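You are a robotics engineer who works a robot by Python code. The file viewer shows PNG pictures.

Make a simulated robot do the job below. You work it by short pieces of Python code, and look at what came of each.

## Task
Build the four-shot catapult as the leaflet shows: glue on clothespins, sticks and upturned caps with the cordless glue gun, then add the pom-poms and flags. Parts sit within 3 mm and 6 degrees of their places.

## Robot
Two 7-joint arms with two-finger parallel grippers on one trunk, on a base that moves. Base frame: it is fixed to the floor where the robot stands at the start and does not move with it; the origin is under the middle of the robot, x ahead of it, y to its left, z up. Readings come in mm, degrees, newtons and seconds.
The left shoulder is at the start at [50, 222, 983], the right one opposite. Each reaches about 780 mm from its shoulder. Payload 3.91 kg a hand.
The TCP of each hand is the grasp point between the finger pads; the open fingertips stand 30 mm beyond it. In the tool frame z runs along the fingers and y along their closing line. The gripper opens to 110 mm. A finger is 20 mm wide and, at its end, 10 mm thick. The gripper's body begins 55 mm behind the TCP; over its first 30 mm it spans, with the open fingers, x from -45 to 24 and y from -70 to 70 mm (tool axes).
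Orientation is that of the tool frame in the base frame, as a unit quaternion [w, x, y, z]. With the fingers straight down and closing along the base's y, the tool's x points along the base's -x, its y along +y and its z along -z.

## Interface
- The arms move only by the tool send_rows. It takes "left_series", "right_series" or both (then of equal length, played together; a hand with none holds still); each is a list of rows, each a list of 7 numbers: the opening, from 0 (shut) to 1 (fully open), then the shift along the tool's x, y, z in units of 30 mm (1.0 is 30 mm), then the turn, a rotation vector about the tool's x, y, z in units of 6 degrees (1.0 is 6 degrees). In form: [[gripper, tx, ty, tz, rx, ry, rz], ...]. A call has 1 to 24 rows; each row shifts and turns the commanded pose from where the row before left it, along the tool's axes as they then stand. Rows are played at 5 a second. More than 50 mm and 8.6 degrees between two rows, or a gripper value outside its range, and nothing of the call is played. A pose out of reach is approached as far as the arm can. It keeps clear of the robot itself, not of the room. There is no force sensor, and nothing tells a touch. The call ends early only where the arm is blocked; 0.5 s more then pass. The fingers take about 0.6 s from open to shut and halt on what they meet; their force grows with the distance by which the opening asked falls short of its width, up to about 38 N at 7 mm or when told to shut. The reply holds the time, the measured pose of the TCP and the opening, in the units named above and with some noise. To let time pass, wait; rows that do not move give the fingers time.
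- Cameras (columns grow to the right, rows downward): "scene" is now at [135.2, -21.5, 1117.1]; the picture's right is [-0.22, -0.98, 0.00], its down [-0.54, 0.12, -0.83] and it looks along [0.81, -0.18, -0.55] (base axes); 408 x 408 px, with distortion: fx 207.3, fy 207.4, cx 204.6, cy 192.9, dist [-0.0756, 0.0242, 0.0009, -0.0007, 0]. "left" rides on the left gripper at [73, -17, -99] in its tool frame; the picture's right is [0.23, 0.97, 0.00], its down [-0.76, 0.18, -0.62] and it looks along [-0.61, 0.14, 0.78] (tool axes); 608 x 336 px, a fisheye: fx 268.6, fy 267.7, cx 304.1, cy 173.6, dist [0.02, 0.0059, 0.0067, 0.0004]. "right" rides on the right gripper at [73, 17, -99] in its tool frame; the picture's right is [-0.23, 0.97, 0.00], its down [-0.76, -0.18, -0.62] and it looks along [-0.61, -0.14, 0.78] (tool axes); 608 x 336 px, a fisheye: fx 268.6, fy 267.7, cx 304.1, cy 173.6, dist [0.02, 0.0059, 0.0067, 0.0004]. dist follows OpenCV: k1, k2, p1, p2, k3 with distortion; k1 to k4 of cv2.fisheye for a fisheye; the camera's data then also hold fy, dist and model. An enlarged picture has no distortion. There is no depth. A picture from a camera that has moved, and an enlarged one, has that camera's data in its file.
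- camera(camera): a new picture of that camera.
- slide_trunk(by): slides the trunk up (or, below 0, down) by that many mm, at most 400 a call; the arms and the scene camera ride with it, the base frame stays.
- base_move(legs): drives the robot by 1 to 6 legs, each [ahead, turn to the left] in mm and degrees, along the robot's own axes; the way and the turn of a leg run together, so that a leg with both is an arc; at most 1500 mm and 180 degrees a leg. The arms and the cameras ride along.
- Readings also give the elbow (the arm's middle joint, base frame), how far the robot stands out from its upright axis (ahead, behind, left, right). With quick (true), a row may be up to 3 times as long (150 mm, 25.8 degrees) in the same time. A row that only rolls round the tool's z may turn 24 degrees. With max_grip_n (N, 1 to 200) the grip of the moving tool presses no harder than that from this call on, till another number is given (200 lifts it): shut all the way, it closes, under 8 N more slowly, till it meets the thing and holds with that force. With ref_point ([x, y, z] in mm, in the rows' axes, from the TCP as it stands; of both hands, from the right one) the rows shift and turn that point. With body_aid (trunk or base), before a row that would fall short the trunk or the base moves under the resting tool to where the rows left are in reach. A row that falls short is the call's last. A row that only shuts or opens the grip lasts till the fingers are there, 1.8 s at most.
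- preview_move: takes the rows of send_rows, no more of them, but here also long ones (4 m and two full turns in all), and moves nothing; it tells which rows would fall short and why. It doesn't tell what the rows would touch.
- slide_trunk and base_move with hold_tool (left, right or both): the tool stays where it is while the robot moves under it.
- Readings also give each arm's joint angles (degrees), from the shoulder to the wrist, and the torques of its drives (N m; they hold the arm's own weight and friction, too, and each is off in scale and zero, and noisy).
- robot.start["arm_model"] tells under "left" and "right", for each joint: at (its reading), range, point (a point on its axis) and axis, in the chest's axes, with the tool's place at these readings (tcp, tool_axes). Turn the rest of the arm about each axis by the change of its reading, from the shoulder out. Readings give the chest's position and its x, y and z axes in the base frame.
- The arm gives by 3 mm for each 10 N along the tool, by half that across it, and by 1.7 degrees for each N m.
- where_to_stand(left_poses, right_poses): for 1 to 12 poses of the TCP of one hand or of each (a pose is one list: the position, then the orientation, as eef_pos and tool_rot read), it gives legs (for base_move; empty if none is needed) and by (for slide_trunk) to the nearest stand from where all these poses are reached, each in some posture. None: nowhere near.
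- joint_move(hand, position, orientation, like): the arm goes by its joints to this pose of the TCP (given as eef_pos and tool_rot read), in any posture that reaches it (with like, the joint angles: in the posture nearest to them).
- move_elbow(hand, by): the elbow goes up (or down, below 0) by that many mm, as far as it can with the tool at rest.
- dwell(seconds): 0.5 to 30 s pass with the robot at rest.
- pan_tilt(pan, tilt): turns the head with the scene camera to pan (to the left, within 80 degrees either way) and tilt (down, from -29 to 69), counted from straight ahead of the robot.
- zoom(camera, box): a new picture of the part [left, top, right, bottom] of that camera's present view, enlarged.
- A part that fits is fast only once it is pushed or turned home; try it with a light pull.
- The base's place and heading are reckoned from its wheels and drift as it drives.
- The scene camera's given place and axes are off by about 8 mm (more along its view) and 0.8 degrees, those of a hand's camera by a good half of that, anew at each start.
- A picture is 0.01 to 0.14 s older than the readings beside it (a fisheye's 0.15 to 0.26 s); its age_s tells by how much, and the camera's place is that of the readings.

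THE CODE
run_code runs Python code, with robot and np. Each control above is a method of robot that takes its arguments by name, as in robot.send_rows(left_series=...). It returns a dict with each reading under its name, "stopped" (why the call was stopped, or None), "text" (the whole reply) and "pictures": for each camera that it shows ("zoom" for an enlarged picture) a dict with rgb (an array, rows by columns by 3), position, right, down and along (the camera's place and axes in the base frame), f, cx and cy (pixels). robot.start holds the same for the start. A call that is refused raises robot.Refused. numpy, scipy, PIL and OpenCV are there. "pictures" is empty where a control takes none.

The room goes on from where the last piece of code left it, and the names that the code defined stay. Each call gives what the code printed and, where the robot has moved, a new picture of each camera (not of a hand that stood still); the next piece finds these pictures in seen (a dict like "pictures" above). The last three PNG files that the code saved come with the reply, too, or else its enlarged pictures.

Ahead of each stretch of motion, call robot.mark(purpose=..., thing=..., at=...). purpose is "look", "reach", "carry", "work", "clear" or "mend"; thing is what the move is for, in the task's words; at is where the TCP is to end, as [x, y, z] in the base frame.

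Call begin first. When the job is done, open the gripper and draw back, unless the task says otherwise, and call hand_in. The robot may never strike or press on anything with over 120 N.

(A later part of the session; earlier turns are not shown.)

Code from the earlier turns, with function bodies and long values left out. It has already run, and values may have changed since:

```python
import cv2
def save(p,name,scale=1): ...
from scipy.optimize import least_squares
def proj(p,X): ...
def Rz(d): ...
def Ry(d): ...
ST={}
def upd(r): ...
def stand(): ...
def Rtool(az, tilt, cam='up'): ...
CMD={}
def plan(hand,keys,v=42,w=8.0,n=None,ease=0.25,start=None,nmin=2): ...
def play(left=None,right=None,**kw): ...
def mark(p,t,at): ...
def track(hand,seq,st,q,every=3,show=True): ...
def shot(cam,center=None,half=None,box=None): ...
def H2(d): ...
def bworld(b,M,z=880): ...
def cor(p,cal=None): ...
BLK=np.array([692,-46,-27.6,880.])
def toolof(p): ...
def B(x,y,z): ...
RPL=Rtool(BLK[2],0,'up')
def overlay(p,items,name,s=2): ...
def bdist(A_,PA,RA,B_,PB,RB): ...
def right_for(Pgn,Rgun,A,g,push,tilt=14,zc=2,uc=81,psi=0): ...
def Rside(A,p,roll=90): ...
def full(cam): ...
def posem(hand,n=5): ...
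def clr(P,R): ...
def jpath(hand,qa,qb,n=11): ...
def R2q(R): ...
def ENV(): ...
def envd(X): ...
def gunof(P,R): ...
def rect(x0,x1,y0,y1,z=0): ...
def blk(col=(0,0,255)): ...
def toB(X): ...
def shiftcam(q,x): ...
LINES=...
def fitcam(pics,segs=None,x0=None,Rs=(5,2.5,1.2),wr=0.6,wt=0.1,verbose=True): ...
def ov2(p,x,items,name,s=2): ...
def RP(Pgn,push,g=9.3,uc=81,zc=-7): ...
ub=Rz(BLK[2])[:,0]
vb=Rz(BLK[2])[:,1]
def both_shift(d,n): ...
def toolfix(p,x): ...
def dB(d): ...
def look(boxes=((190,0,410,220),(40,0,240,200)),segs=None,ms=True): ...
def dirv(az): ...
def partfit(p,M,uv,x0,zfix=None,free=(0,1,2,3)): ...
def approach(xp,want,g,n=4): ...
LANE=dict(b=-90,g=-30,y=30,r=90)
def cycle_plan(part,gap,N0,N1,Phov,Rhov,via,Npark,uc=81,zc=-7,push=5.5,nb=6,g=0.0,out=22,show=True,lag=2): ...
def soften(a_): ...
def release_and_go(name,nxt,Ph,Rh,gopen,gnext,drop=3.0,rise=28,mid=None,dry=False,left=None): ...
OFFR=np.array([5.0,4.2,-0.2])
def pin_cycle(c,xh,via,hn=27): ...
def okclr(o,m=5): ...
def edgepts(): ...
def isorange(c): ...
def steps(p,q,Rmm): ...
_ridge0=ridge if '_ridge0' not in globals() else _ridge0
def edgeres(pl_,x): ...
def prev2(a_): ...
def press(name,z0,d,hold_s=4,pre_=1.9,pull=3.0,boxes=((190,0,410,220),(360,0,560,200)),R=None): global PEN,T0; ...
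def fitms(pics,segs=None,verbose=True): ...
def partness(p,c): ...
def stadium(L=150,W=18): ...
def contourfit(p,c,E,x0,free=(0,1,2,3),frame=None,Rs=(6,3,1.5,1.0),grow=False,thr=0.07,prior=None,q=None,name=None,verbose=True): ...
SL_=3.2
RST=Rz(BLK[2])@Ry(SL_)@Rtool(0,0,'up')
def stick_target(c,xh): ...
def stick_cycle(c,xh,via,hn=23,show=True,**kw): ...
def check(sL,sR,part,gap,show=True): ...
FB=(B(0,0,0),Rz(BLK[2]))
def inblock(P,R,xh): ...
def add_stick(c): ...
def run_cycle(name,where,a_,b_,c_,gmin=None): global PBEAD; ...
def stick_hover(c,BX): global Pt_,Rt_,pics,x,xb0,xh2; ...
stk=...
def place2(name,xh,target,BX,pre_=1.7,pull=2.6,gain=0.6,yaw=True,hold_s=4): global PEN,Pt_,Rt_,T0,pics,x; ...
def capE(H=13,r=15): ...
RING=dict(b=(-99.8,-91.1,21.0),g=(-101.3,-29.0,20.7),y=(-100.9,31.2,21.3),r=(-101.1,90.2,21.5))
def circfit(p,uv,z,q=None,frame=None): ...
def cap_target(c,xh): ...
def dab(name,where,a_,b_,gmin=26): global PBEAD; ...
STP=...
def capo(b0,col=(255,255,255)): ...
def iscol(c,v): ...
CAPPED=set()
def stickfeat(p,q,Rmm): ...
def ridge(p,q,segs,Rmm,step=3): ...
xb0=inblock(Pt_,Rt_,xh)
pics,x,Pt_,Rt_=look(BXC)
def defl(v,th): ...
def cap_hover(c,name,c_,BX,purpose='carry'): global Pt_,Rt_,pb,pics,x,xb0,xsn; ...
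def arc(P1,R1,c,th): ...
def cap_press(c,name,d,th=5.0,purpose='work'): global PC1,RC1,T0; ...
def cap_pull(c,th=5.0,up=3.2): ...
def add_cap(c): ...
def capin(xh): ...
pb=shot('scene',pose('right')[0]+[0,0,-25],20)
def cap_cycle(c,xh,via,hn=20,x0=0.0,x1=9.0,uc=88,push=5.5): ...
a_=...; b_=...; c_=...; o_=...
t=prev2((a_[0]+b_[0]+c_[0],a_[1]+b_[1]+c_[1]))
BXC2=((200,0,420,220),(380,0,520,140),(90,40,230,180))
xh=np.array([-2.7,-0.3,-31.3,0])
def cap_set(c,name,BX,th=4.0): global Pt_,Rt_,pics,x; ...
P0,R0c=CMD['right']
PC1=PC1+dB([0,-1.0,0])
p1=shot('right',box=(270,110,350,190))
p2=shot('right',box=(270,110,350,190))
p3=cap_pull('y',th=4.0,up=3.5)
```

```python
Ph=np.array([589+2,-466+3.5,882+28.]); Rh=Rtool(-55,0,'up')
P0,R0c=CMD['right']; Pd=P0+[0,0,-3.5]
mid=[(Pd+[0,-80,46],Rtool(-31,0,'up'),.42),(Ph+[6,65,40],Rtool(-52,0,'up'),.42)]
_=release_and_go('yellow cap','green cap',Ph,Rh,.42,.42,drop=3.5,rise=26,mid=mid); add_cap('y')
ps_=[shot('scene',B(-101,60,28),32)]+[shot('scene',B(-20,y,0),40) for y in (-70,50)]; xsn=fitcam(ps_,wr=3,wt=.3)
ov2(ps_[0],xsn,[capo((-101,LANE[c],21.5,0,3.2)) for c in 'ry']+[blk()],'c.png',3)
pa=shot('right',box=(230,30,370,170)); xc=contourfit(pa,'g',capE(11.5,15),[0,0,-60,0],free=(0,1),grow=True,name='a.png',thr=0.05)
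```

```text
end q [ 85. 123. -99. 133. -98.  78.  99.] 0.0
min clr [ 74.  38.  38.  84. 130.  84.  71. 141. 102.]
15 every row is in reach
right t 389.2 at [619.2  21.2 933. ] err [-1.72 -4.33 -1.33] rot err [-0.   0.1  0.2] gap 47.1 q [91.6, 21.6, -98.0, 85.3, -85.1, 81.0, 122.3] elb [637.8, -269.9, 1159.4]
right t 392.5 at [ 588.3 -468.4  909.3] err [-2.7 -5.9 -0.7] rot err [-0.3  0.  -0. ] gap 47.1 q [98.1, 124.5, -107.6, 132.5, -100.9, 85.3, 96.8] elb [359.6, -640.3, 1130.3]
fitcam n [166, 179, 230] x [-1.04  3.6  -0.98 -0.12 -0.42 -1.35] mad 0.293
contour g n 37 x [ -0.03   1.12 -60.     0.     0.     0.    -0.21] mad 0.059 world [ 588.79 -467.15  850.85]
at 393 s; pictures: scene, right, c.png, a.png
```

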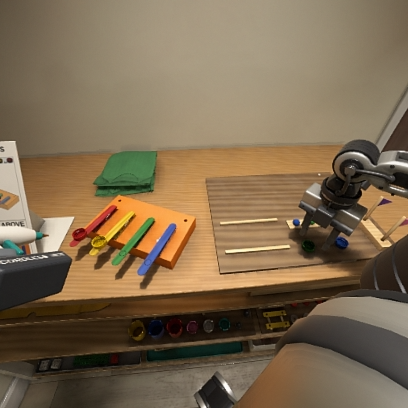

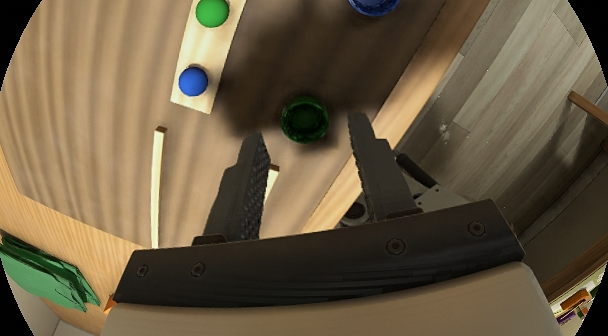

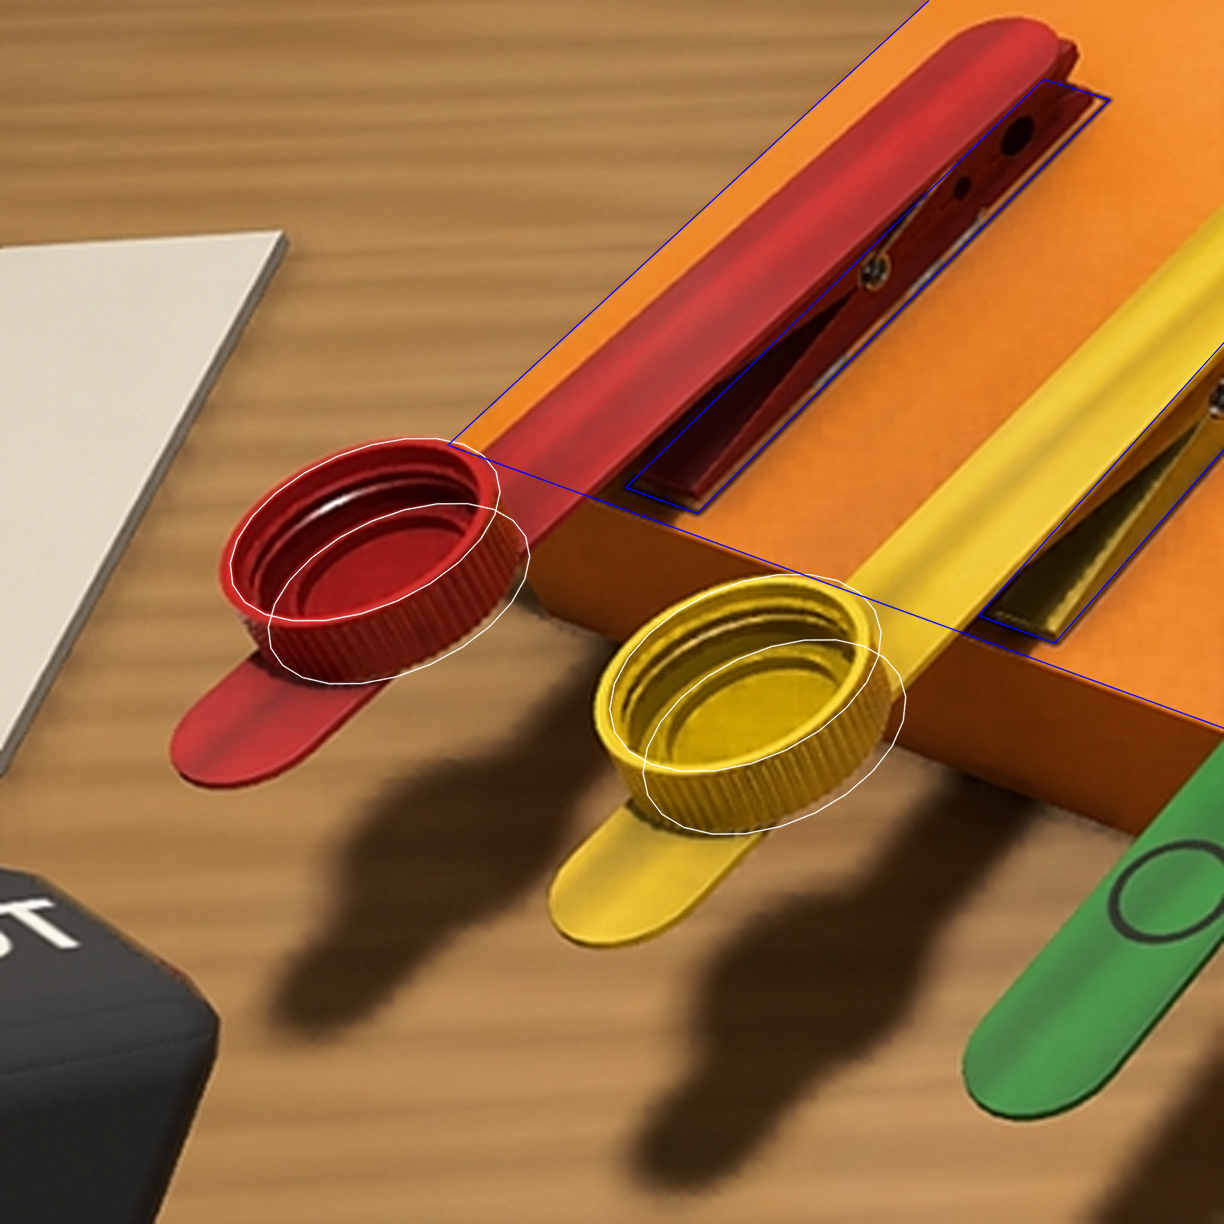

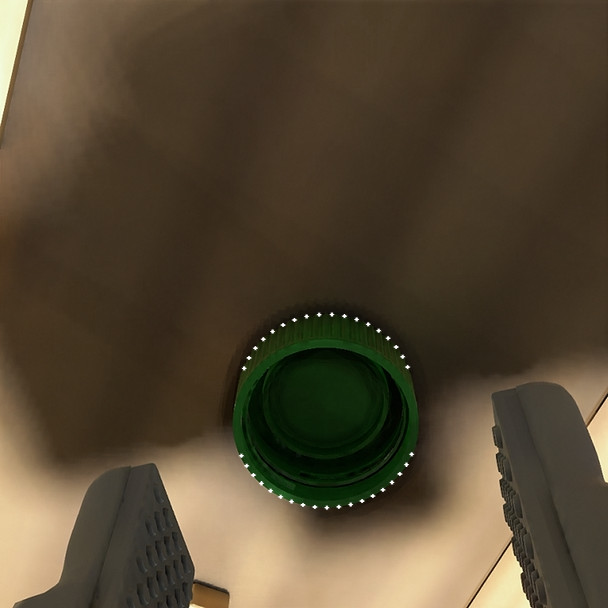

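```python
def refit_block(apply=True):
    global BLK,ub,vb,FB,RPL,RST
    pl_=[shot('scene',B(x_,y,0),26) for x_,y in ((30,-90),(-40,-90),(30,0),(-40,0),(30,90),(-40,90))]; b0=np.array(BLK,float)
    qs=[cor(p) for p in pl_]
    for Rmm in (3,1.5,1.0):
        ob=[_ridge0(p,q,LINES,Rmm)+steps(p,q,Rmm) for p,q in zip(pl_,qs)]; Xb=[np.array([toB(k[0]) for k in o]) for o in ob]
        def f(v):
            return np.concatenate([((proj(q,bworld(v,X,BLK[3]))-np.array([k[1] for k in o]))*np.array([k[2] for k in o])).sum(1)*np.array([k[3] for k in o]) for q,o,X in zip(qs,ob,Xb) if len(o)>1])
        so=least_squares(f,np.array(BLK[:3],float),loss='cauchy',f_scale=0.25); BLK=np.r_[so.x,BLK[3]]
    print('block',b0,'->',BLK,'n',len(so.fun),'mad',round(np.median(np.abs(so.fun)),3))
    if not apply: BLK=b0
    ub=Rz(BLK[2])[:,0]; vb=Rz(BLK[2])[:,1]; FB=(B(0,0,0),Rz(BLK[2])); RST=Rz(BLK[2])@Ry(SL_)@Rtool(0,0,'up'); return pl_
pl_=refit_block()
p=shot('scene',B(-101,60,28),28); ov2(p,np.zeros(6),[capo((-101,LANE[c],21.5,0,3.2)) for c in 'ry']+[blk()]+[stk(v) for v in STP.values()],'c.png',3)
s=approach(np.array([-0.6,1.2,-61,0]),[0,0,-32.4,0],.38); s+=[(s[-1][0],s[-1][1],0.0)]
mark('reach','green cap',s[-1][0]); r=play(right=s)
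pa=shot('right',box=(245,80,365,200)); P,R=toolof(pa)
xc=contourfit(pa,'g',capE(12),[-2,0,-32.4,0],free=(0,1),grow=True,thr=0.05,Rs=(4,2,1)); overlay(pa,[capin(xc)],'a.png',2)
```

```text
block [687.25 -47.5  -27.02 879.87] -> [686.66 -48.21 -26.68 879.87] n 323 mad 0.164
right t 394.4 at [ 589.8 -464.7  881.9] err [-1.84 -3.38  0.5 ] rot err [-0.4  0.1 -0. ] gap 28.8 q [97.6, 122.7, -113.6, 130.9, -104.8, 80.1, 97.9] elb [369.0, -640.4, 1125.6]
contour g n 37 x [ -3.73   0.03 -32.4    0.     0.     0.     0.21] mad 0.075 world [ 587.24 -461.93  848.43]
at 394 s; pictures: scene, right, c.png, a.png
```

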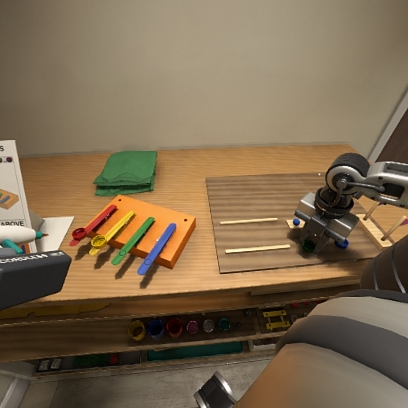

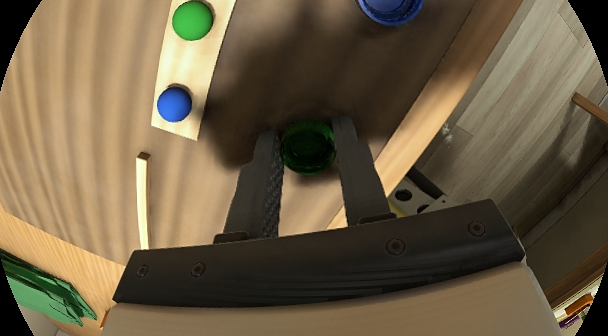

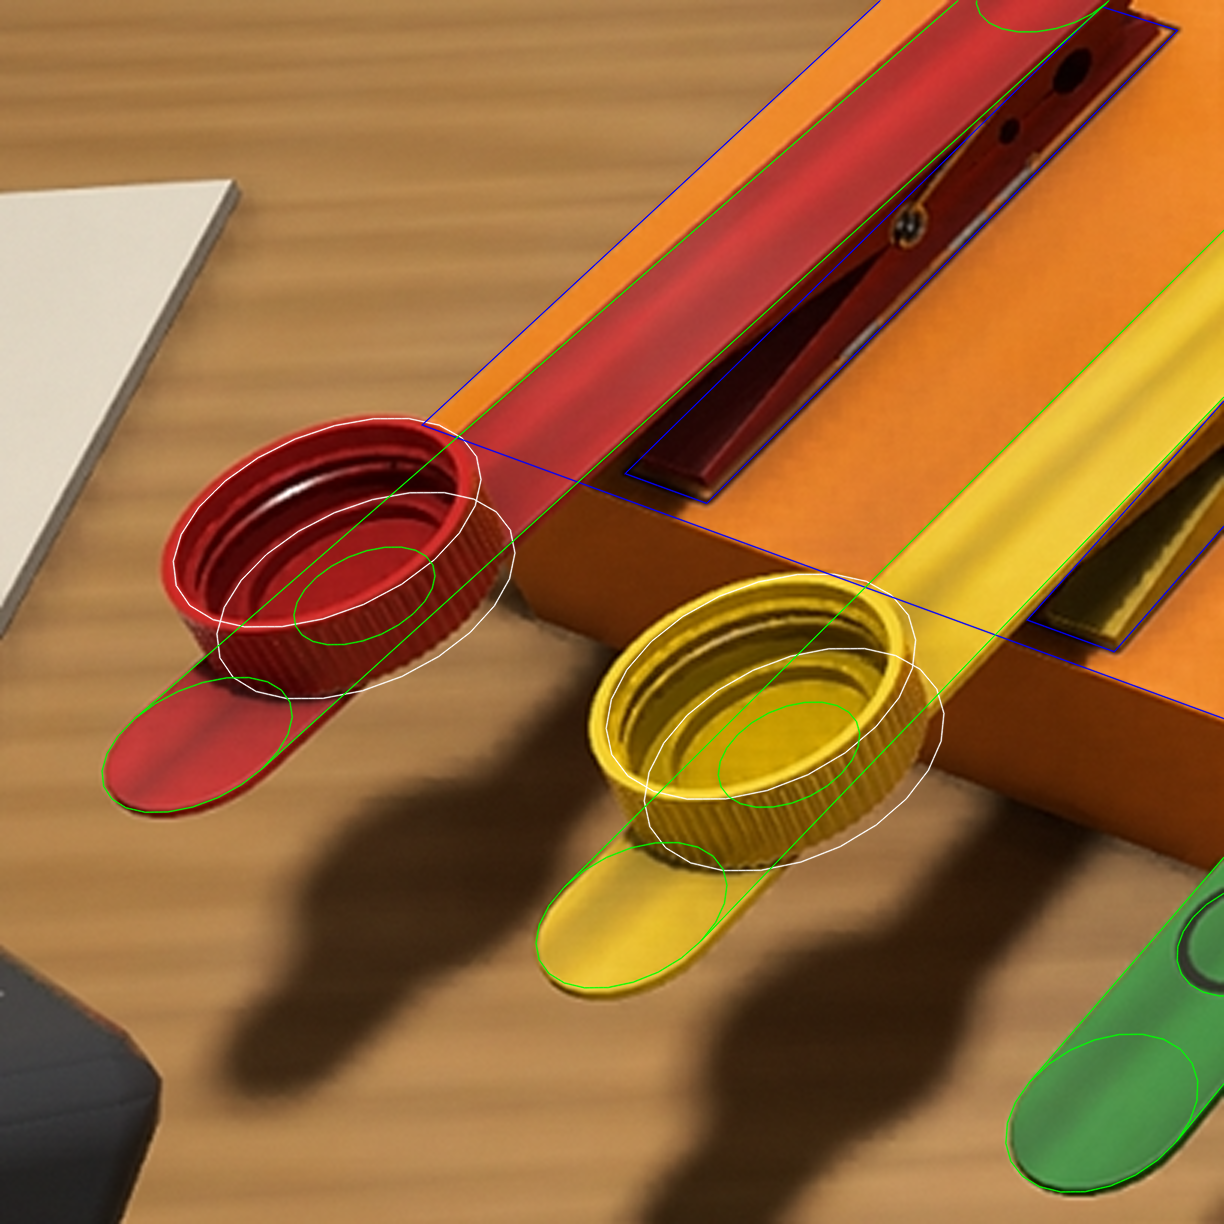

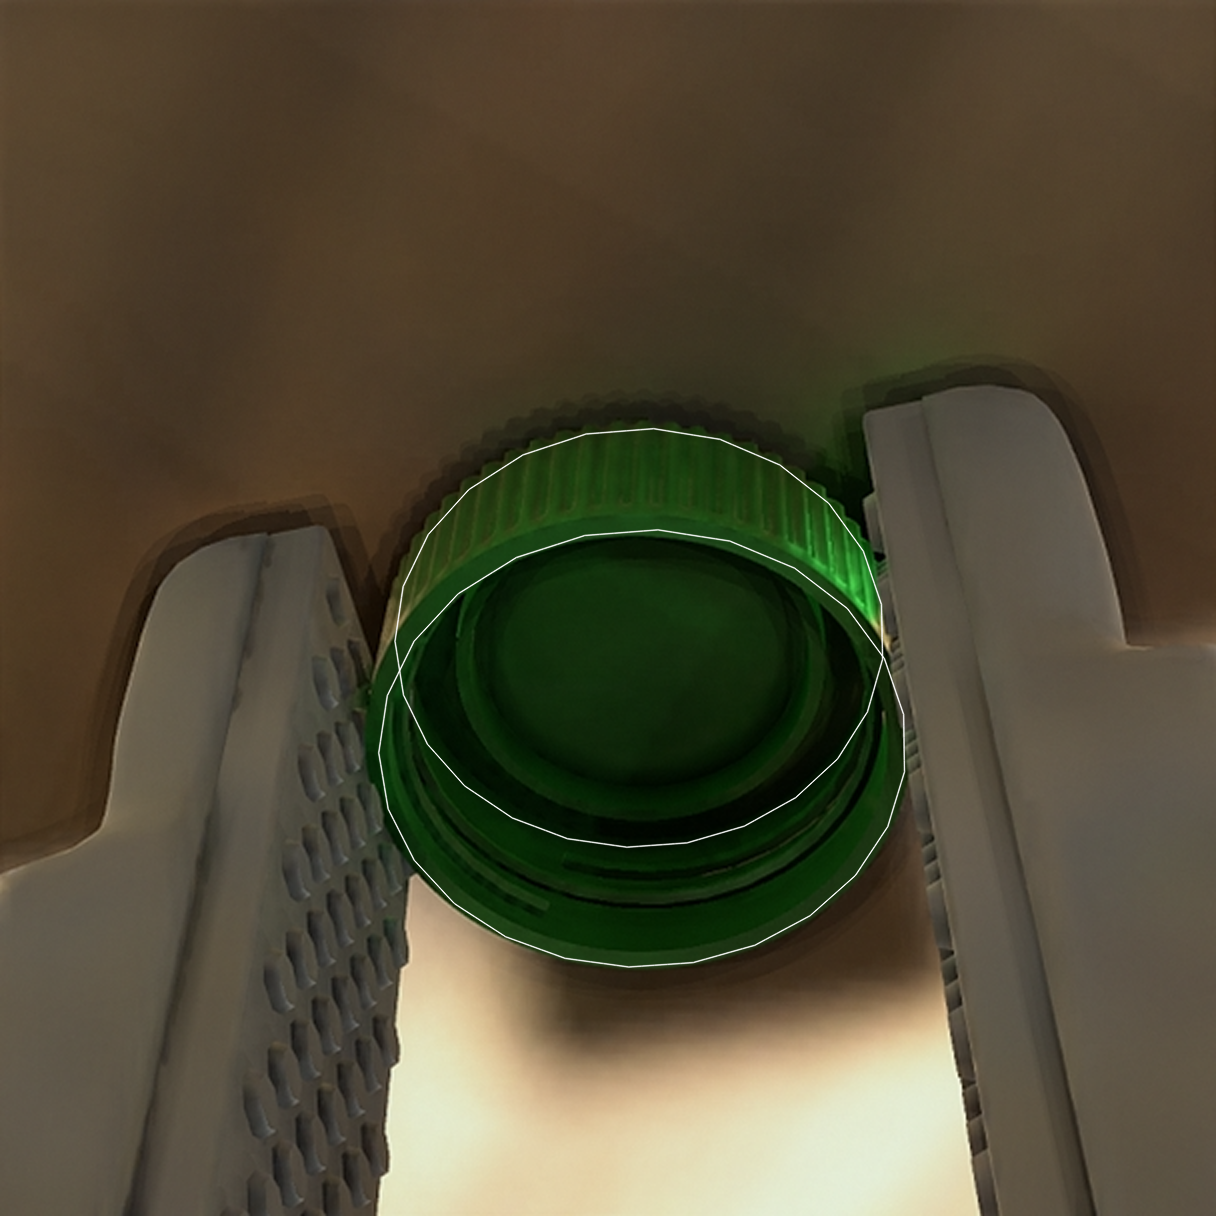

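```python
xh=np.array([-2.1,-0.1,-30.6,0]); P0,R0c=CMD['right']
a_,b_,c_,o_=cap_cycle('g',xh,[(P0+[0,4,35],None,0),(P0+[2,70,84],Rtool(-48,0,'up'),0)])
t=prev2((a_[0]+b_[0]+c_[0],a_[1]+b_[1]+c_[1])); print(t)
if okclr(o_,3) and 'every row' in t and dab('green cap','the green ring',a_,b_):
    CAPPED.add('g'); cap_hover('g','green cap',c_,BXC2)
```

```text
rows 17 4 8 track err 0.0 0.0 [ 60.  46. -47. 132. 101. -72. -87.] [  94.   30. -100.  102.  -86.   79.  130.]
min clr [14.  7.  3.  9. -4. 15. 23. 12. 17.]
every row is in reach
left t 397.9 at [ 451.5  -40.7 1019.6] err [-1.02 -0.    0.89] rot err [ 0.1 -0.3 -0. ] gap 26.7 q [40.6, 22.3, -39.3, 131.2, 76.7, -87.9, -83.9] elb [219.4, 217.5, 949.5]
right t 397.9 at [503.3 -59.9 962.7] err [-3.16 -2.43 -3.37] rot err [-0.  -0.4  0.3] gap 28.8 q [92.1, 45.6, -97.3, 120.0, -71.1, 61.7, 135.4] elb [644.7, -395.9, 1157.6]
left t 400.3 at [ 468.9  -49.7 1010.1] err [-0.35  1.12  2.49] rot err [ 0.2 -0.3  0.1] gap 26.7 q [40.8, 20.1, -42.0, 128.0, 73.7, -86.5, -85.3] elb [231.4, 209.7, 945.2]
right t 400.3 at [510.8 -64.  963.5] err [-3.71 -2.49 -2.07] rot err [-0.2  0.1  0.1] gap 28.8 q [92.0, 47.0, -97.1, 119.4, -70.3, 62.7, 133.6] elb [644.3, -398.5, 1157.0]
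left t 402.4 at [ 431.2   14.6 1070.1] err [-0.61  0.28  2.69] rot err [ 0.1 -0.2  0.1] gap 26.7 q [44.7, 28.2, -27.1, 131.2, 91.1, -93.7, -84.7] elb [210.9, 247.2, 979.4]
right t 402.4 at [589.1 -34.8 936.1] err [-3.28 -5.98 -1.2 ] rot err [-0.2 -0.1  0.2] gap 28.8 q [97.3, 30.5, -104.6, 102.7, -83.6, 76.2, 129.4] elb [644.3, -318.2, 1183.4]
fit 178 [-5.04  1.66 -0.69 -1.13 -0.93 -0.6 ]
TCP in block [-98.31 -31.07  55.62] rot [-0.22  2.64  0.04] cmd [-92.95 -25.    57.44]
[-101.82  -31.29   25.15    0.04    2.64   -0.22]
fitcam n [47, 151, 82] x [-1.6   0.28  0.48 -0.03 -0.32 -0.02] mad 0.275
at 402 s; pictures: scene, right, left, b.png, a.png, c.png
```

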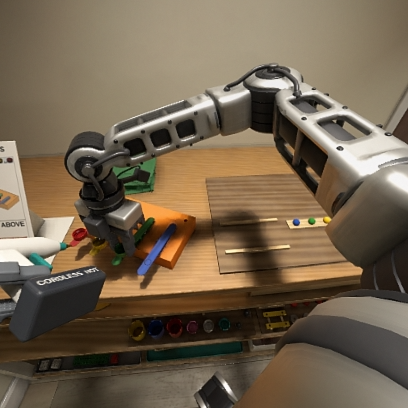

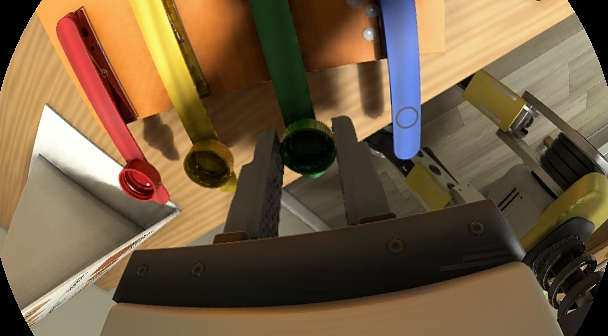

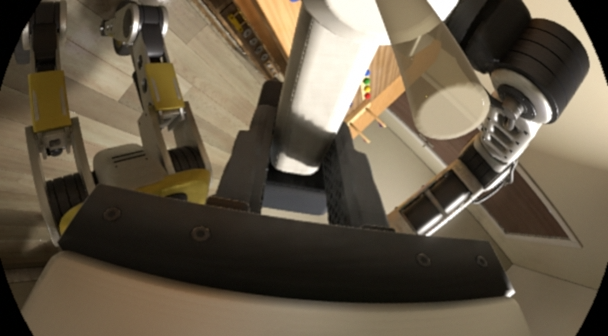

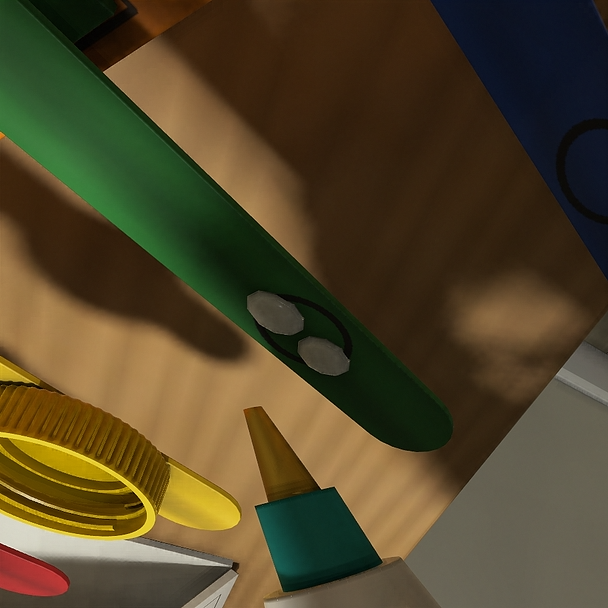

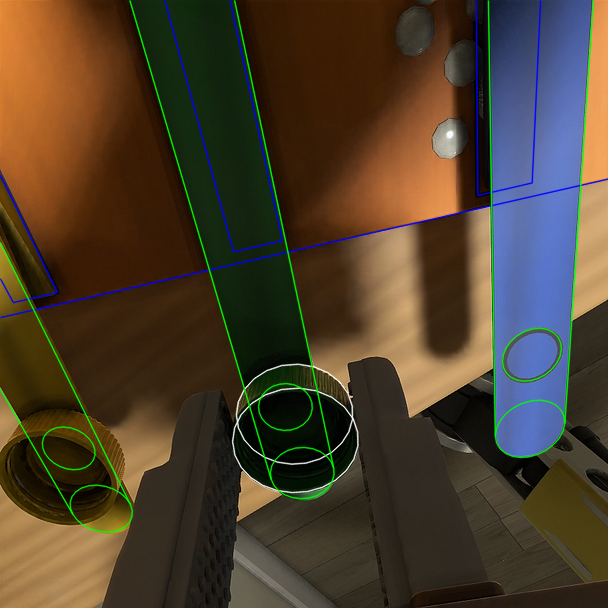

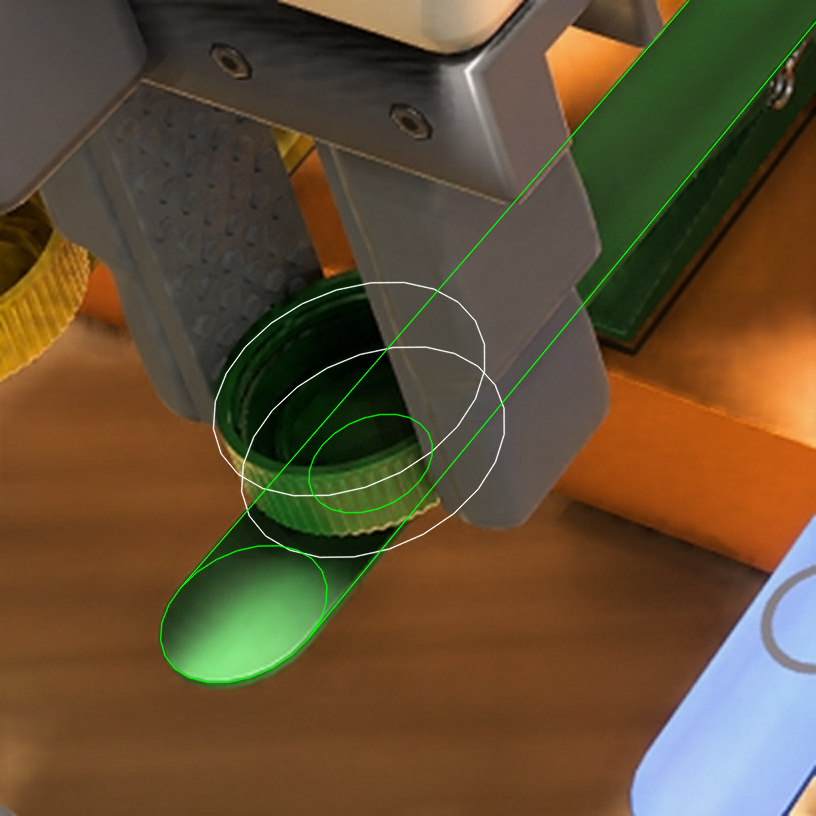

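```python
def cap_step(c,name,d,BX):
    global pics,x,Pt_,Rt_,xb0,pb,xsn
    P0,R0c=CMD['right']; mark('carry',name,P0+dB(d)+[0,0,-2.5]); play(right=plan('right',[(P0+dB(d),R0c)],n=2))
    pics,x,Pt_,Rt_=look(BX); xb0=inblock(Pt_,Rt_,xh); print(xb0)
    pb=shot('scene',B(-101,LANE[c],28),22); xsn=fitcam([pb]+[shot('scene',B(-20,y,0),40) for y in (-70,50)],wr=3,wt=.3); ov2(pb,xsn,[capo(xb0),stk(STP[c])],'c.png',2)
    qs_=shiftcam(cor(pb),xsn); X=B(*xb0[:3]); ry=shiftcam(cor(pics[0]),x)['position']-X; ry/=np.linalg.norm(ry)
    print('ray in block',ry@Rz(BLK[2]),'px per mm along it',2*(proj(qs_,X+ry)-proj(qs_,X)),'px per mm y',2*(proj(qs_,X+vb)-proj(qs_,X)))
xh=np.array([-1.0,-0.3,-28.6,0])
cap_step('g','green cap',[-0.3,0.6,-3.9],BXC2)
```

```text
right t 403.2 at [590.1 -32.1 931.8] err [-2.28 -3.95 -1.6 ] rot err [-0.1 -0.   0.1] gap 28.8 q [96.8, 30.2, -104.8, 102.2, -84.0, 75.7, 129.3] elb [643.4, -315.5, 1180.6]
fit 152 [-5.53  1.41  1.05 -1.11 -1.66 -0.39]
TCP in block [-98.67 -29.21  52.32] rot [-0.08  2.6   0.13] cmd [-93.25 -24.4   53.54]
[-100.97  -29.55   23.79    0.13    2.6    -0.08]
fitcam n [53, 152, 80] x [-1.51  0.28  0.35 -0.06 -0.31 -0.08] mad 0.271
ray in block [ 0.56 -0.1   0.83] px per mm along it [ 1.88 -7.56] px per mm y [-6.93 -2.63]
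at 403 s; pictures: scene, right, c.png
```

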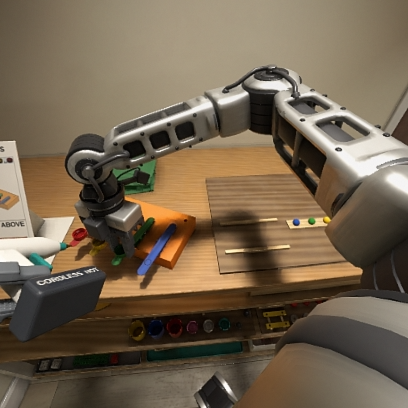

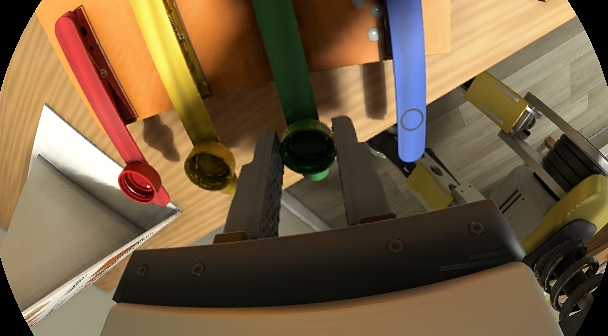

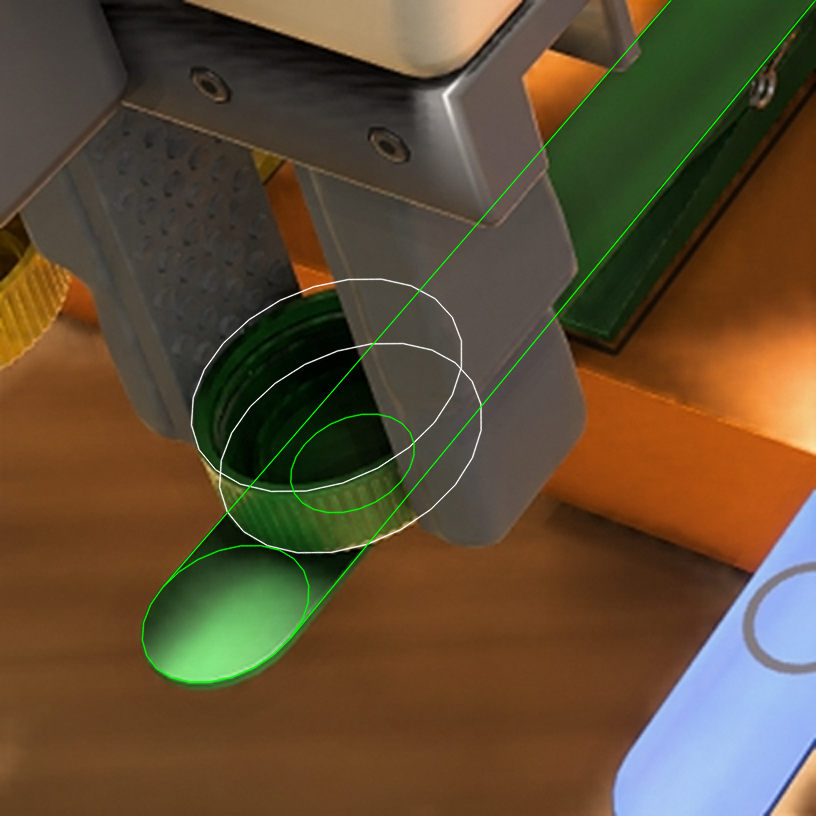

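```python
cap_press('g','green cap',[0.3,-0.6,-2.8],th=4.0)
p1=shot('right',box=(270,110,350,190))
upd(robot.dwell(seconds=9)); p2=shot('right',box=(270,110,350,190))
p3=cap_pull('g',th=4.0,up=3.2)
save(np.hstack([cv2.resize(p['rgb'].astype(np.uint8),(450,450)) for p in (p1,p2,p3)]),'b.png')
```

```text
right t 404.5 at [587.1 -30.  924.2] err [-2.7  -2.48 -1.28] rot err [ 0.  -0.1  0.3] gap 28.8 q [97.2, 28.0, -106.5, 103.2, -87.4, 76.4, 132.9] elb [644.2, -302.0, 1184.6]
[-3.    0.22  2.33]
right t 414.6 at [589.  -32.9 931.3] err [-3.38 -4.08 -2.5 ] rot err [-0.1  0.1  0.4] gap 29.1 q [96.6, 30.2, -104.7, 102.4, -84.1, 75.9, 129.3] elb [646.5, -314.5, 1181.9]
[ 0.84  0.39 -5.56]
at 415 s; pictures: scene, c.png, b.png
```

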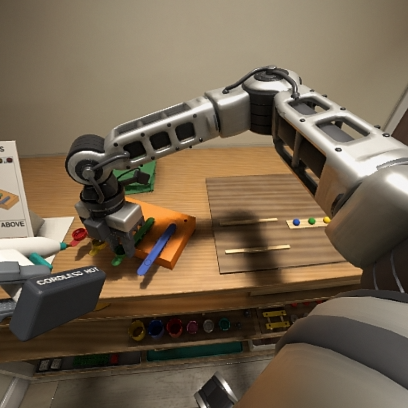

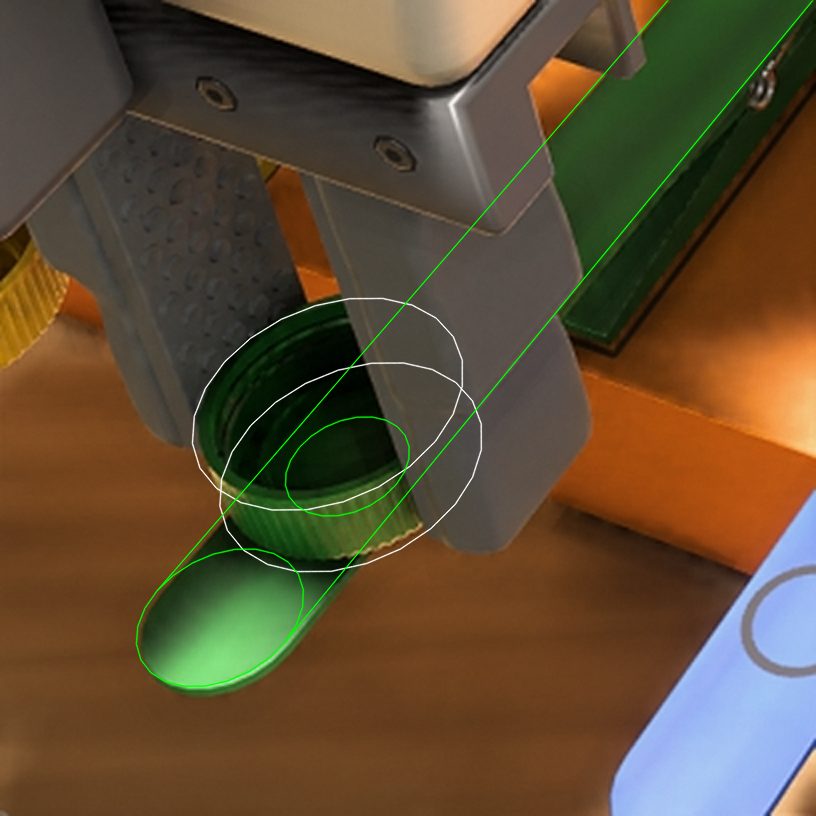

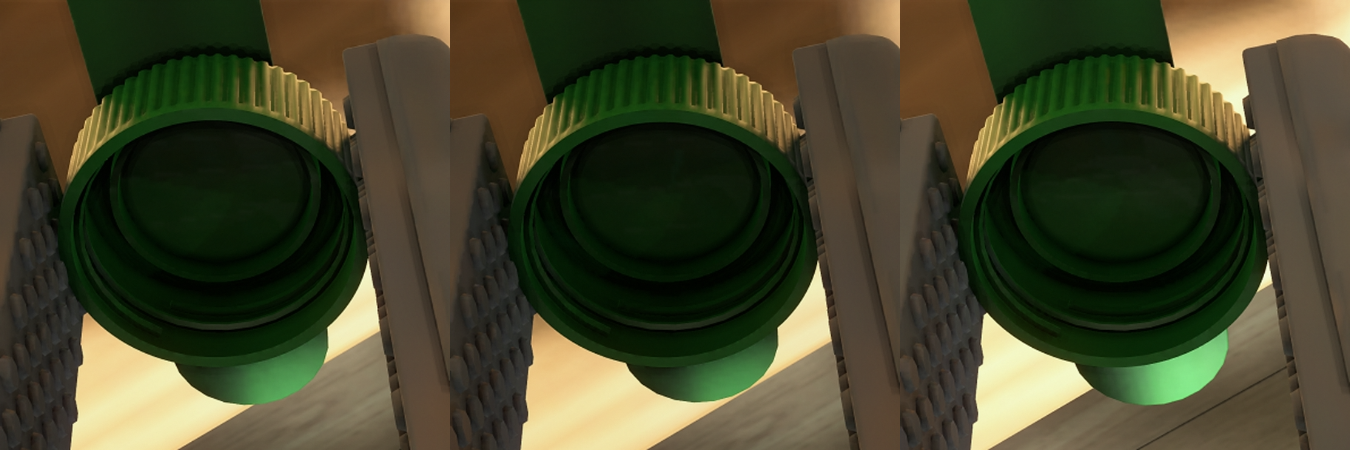

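```python
pics,x,Pt_,Rt_=look(BXC2); print(inblock(Pt_,Rt_,xh))
pb=shot('scene',B(-108,-30,24),12); save(pb,'c.png',2)
p=shot('right',box=(260,60,360,160)); a=np.clip(p['rgb'].astype(float)*2.5,0,255); save(a,'b.png',1)
```

```text
fit 140 [-5.52  1.39 -0.6  -0.98 -1.4  -0.14]
TCP in block [-98.65 -29.52  49.73] rot [-0.1   2.65  0.3 ] cmd [-92.95 -25.    53.94]
[-100.97  -29.88   21.21    0.3     2.65   -0.09]
at 415 s; pictures: c.png, b.png
```

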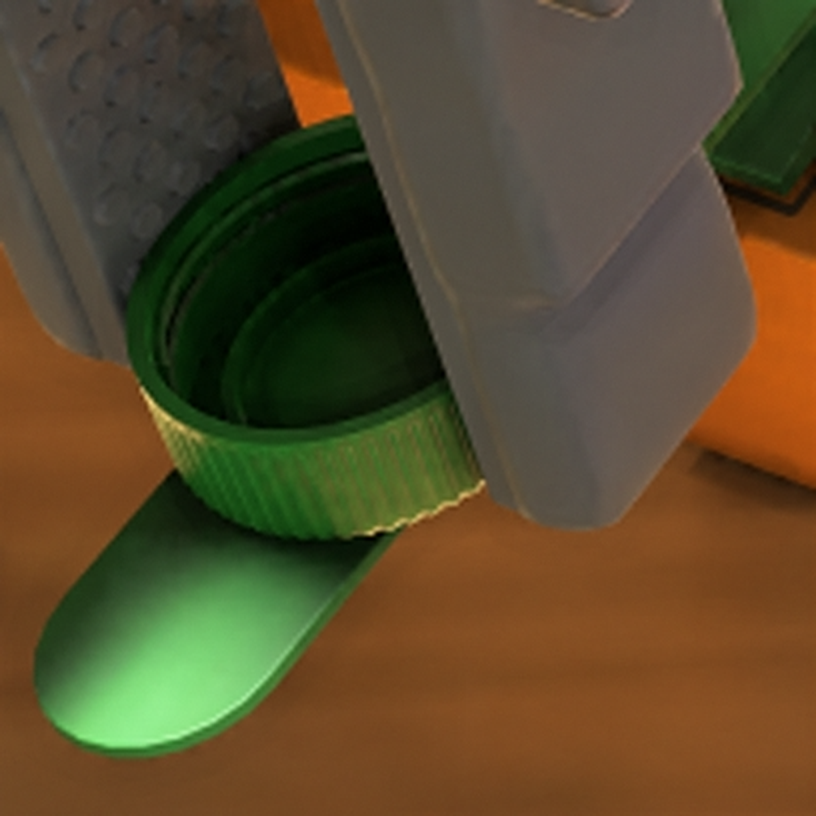

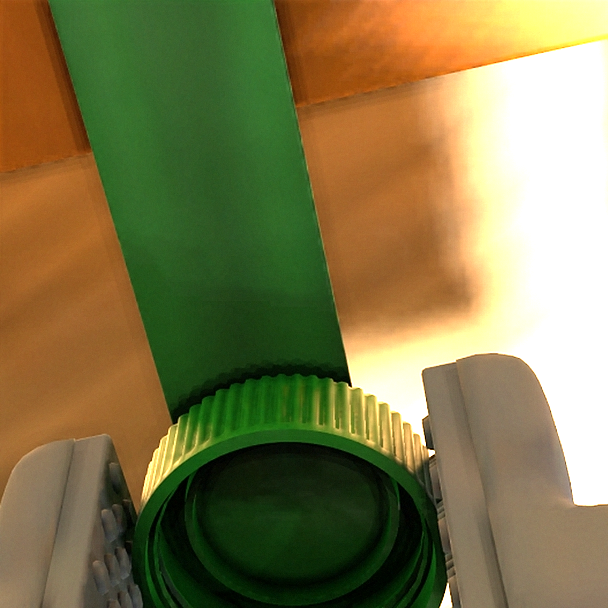

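```python
Ph=np.array([587.4+2.5,-555.5+4.5,882+28.]); Rh=Rtool(-52,0,'up')
P0,R0c=CMD['right']; Pd=P0+[0,0,-3.2]
mid=[(Pd+[3,-80,48],Rtool(-31,0,'up'),.42),(Ph+[4,65,42],Rtool(-50,0,'up'),.42)]
_=release_and_go('green cap','blue cap',Ph,Rh,.42,.42,drop=3.2,rise=26,mid=mid); add_cap('g')
refit_block()
p=shot('scene',B(-101,20,28),36); ov2(p,np.zeros(6),[capo((-101,LANE[c],21.5,0,3.2)) for c in 'ryg']+[blk()],'c.png',3)
pa=shot('right',box=(230,30,370,170)); xc=contourfit(pa,'b',capE(11.5,15),[0,0,-60,0],free=(0,1),grow=True,name='a.png',thr=0.05)
```

```text
end q [ 82. 132. -99. 122. -93.  75.  75.] 0.0
min clr [ 74.  38.  38.  84. 130.  84.  72. 142. 102.]
16 every row is in reach
right t 415.2 at [589.3 -31.8 929.2] err [-3.08 -2.98 -1.4 ] rot err [-0.1  0.1  0.4] gap 46.1 q [96.4, 30.1, -104.8, 102.4, -84.3, 75.6, 129.5] elb [647.2, -314.1, 1177.9]
right t 418.9 at [ 587.4 -556.   909.3] err [-2.5 -5.  -0.7] rot err [-0.   0.3  0.4] gap 46.1 q [103.7, 134.9, -105.1, 121.5, -100.8, 90.7, 71.9] elb [312.8, -637.4, 1102.2]
block [686.66 -48.21 -26.68 879.87] -> [686.36 -48.23 -26.72 879.87] n 322 mad 0.135
contour b n 33 x [ -2.2    2.33 -60.     0.     0.     0.     0.15] mad 0.09 world [ 587.61 -551.3   850.1 ]
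at 419 s; pictures: scene, right, c.png, a.png
```

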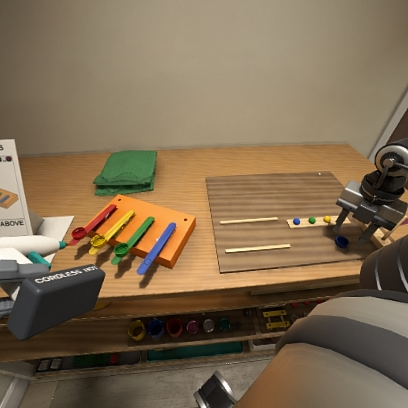

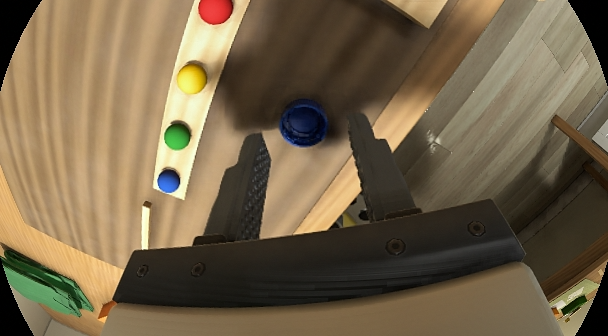

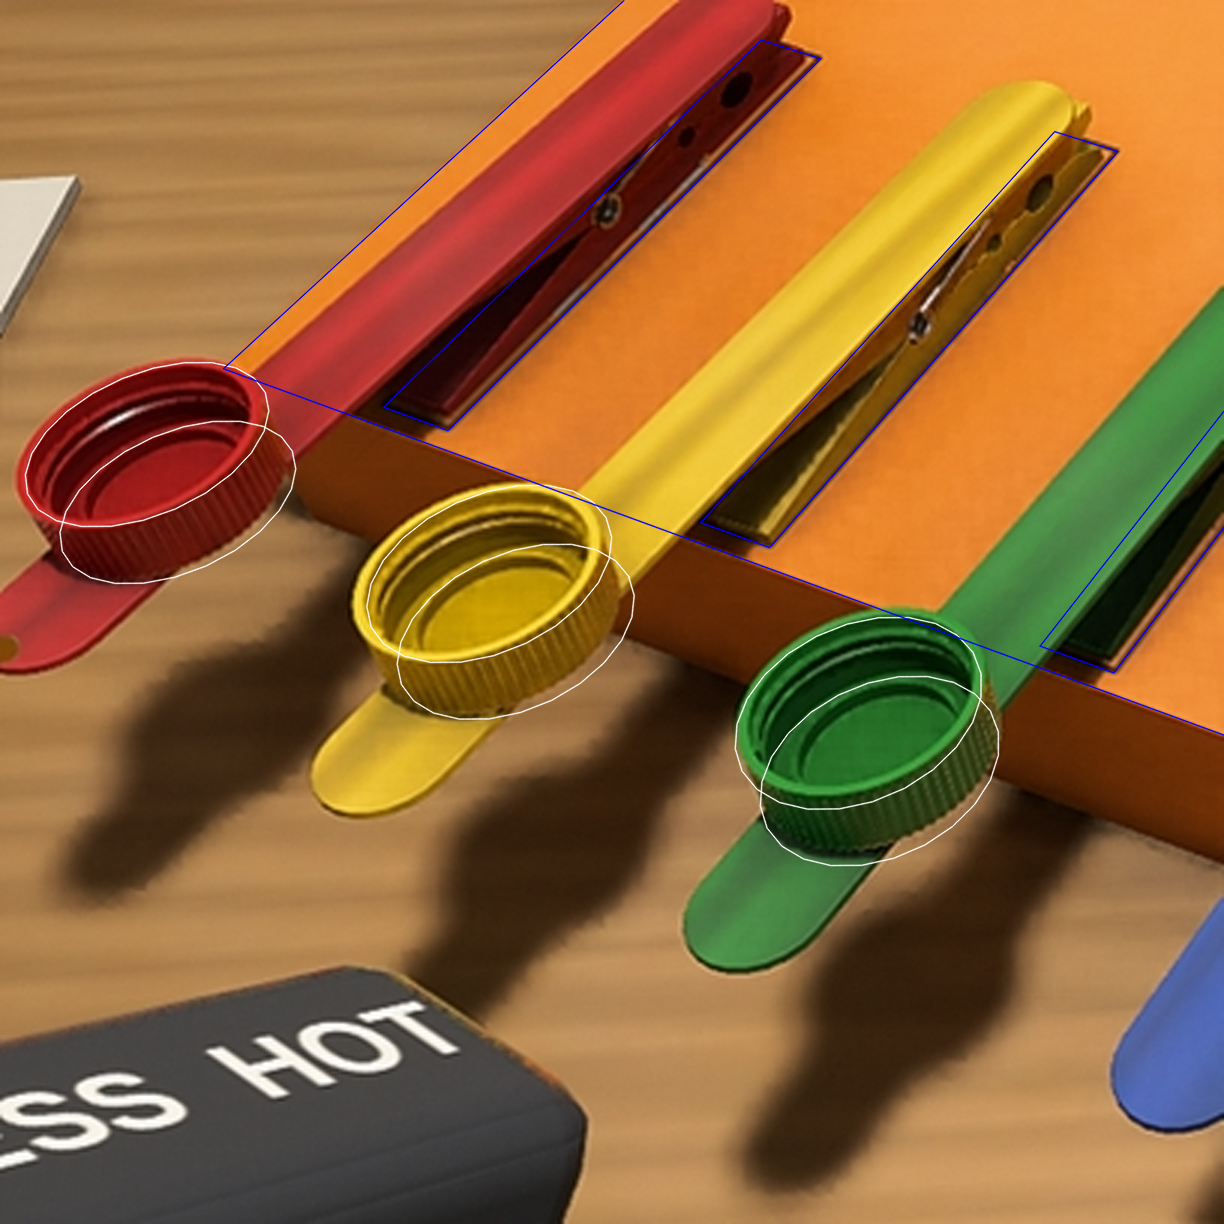

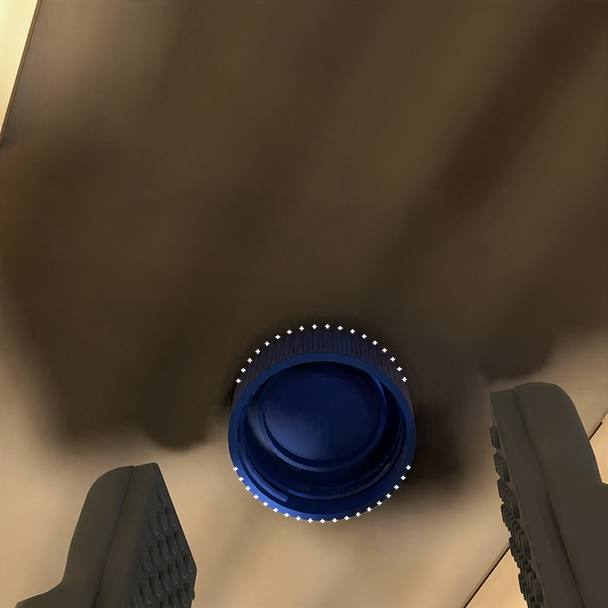

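```python
s=approach(np.array([-2.0,2.3,-59.6,0]),[0,0,-32.6,0],.38); s+=[(s[-1][0],s[-1][1],0.0)]
mark('reach','blue cap',s[-1][0]); r=play(right=s)
pa=shot('right',box=(245,80,365,200)); P,R=toolof(pa)
xc=contourfit(pa,'b',capE(12),[-2,0,-32.4,0],free=(0,1),grow=True,thr=0.05,Rs=(4,2,1)); overlay(pa,[capin(xc)],'a.png',1)
xh=np.array([xc[0]+1.7,-0.3,-30.0,0]); P0,R0c=CMD['right']
a_,b_,c_,o_=cap_cycle('b',xh,[(P0+[0,4,35],None,0),(P0+[0,70,84],Rtool(-48,0,'up'),0)])
t=prev2((a_[0]+b_[0]+c_[0],a_[1]+b_[1]+c_[1])); print(t)
track('left',a_[0]+b_[0]+c_[0],stand(),ST['left_joint angles'],every=4); track('right',a_[1]+b_[1]+c_[1],stand(),ST['right_joint angles'],every=6);
```

```text
right t 420.6 at [ 589.4 -552.4  881.7] err [-1.08 -4.39 -1.3 ] rot err [ 0.1 -0.2  0. ] gap 28.5 q [103.6, 134.2, -110.8, 120.7, -103.8, 85.6, 73.1] elb [315.2, -634.9, 1099.5]
contour b n 36 x [  0.34  -0.14 -32.4    0.     0.     0.    -0.09] mad 0.102 world [ 590.43 -551.32  850.25]
rows 17 4 8 track err 0.0 0.0 [ 62.  46. -48. 133. 101. -71. -85.] [ 92.  39. -97. 117. -89.  82. 137.]
min clr [14.  7.  2.  9. -4. 15. 23. 12. 17.]
every row is in reach
[ 431.81   14.32 1067.41] [ 50  36 -34 132  95 -85 -85] 0.0 [ 196.27  275.94 1003.71]
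[ 431.81   14.32 1067.41] [ 53  39 -38 132  97 -81 -85] 0.0 [ 188.21  287.62 1020.53]
[ 403.61  -48.09 1059.87] [ 57  36 -47 142  89 -76 -70] 0.0 [ 212.51  282.02 1025.37]
[ 430.29 -100.02 1013.36] [ 56  27 -62 138  72 -71 -66] 0.0 [ 248.44  252.7  1004.3 ]
[ 434.34 -102.86 1008.41] [ 57  27 -64 137  71 -69 -66] 0.0 [ 250.54  253.62 1007.65]
[ 442.38 -106.91 1007.91] [ 58  26 -66 135  71 -68 -66] 0.0 [ 257.94  252.22 1012.71]
[ 435.64 -102.74 1015.85] [ 60  27 -65 137  73 -67 -65] 0.0 [ 255.5   259.15 1021.88]
[ 423.42   -4.26 1067.03] [ 63  45 -50 135  99 -69 -82] 0.0 [ 179.15  307.1  1062.7 ]
[ 428.89    9.05 1067.41] [ 63  47 -50 133 101 -70 -86] 0.0 [ 172.49  309.14 1064.65]
[ 584.38 -385.8   975.35] [ 84 111 -82 137 -80  89 101] 0.0 [ 431.89 -633.46 1162.41]
[ 512.96 -140.73  975.36] [ 82  62 -82 132 -74  74 134] 0.0 [ 623.2  -474.04 1130.82]
[ 479.6  -113.55  966.37] [ 82  56 -86 133 -77  67 141] 0.0 [ 634.54 -446.25 1127.21]
[ 487.64 -117.6   965.87] [ 84  57 -88 132 -75  67 138] 0.0 [ 632.45 -452.92 1132.54]
[ 495.79 -122.68  966.7 ] [ 85  59 -89 132 -74  67 136] 0.0 [ 629.71 -460.34 1136.62]
[561.69 -81.58 937.24] [ 92  39 -98 117 -89  81 137] 0.0 [ 652.53 -361.56 1158.47]
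at 421 s; pictures: scene, right, a.png
```

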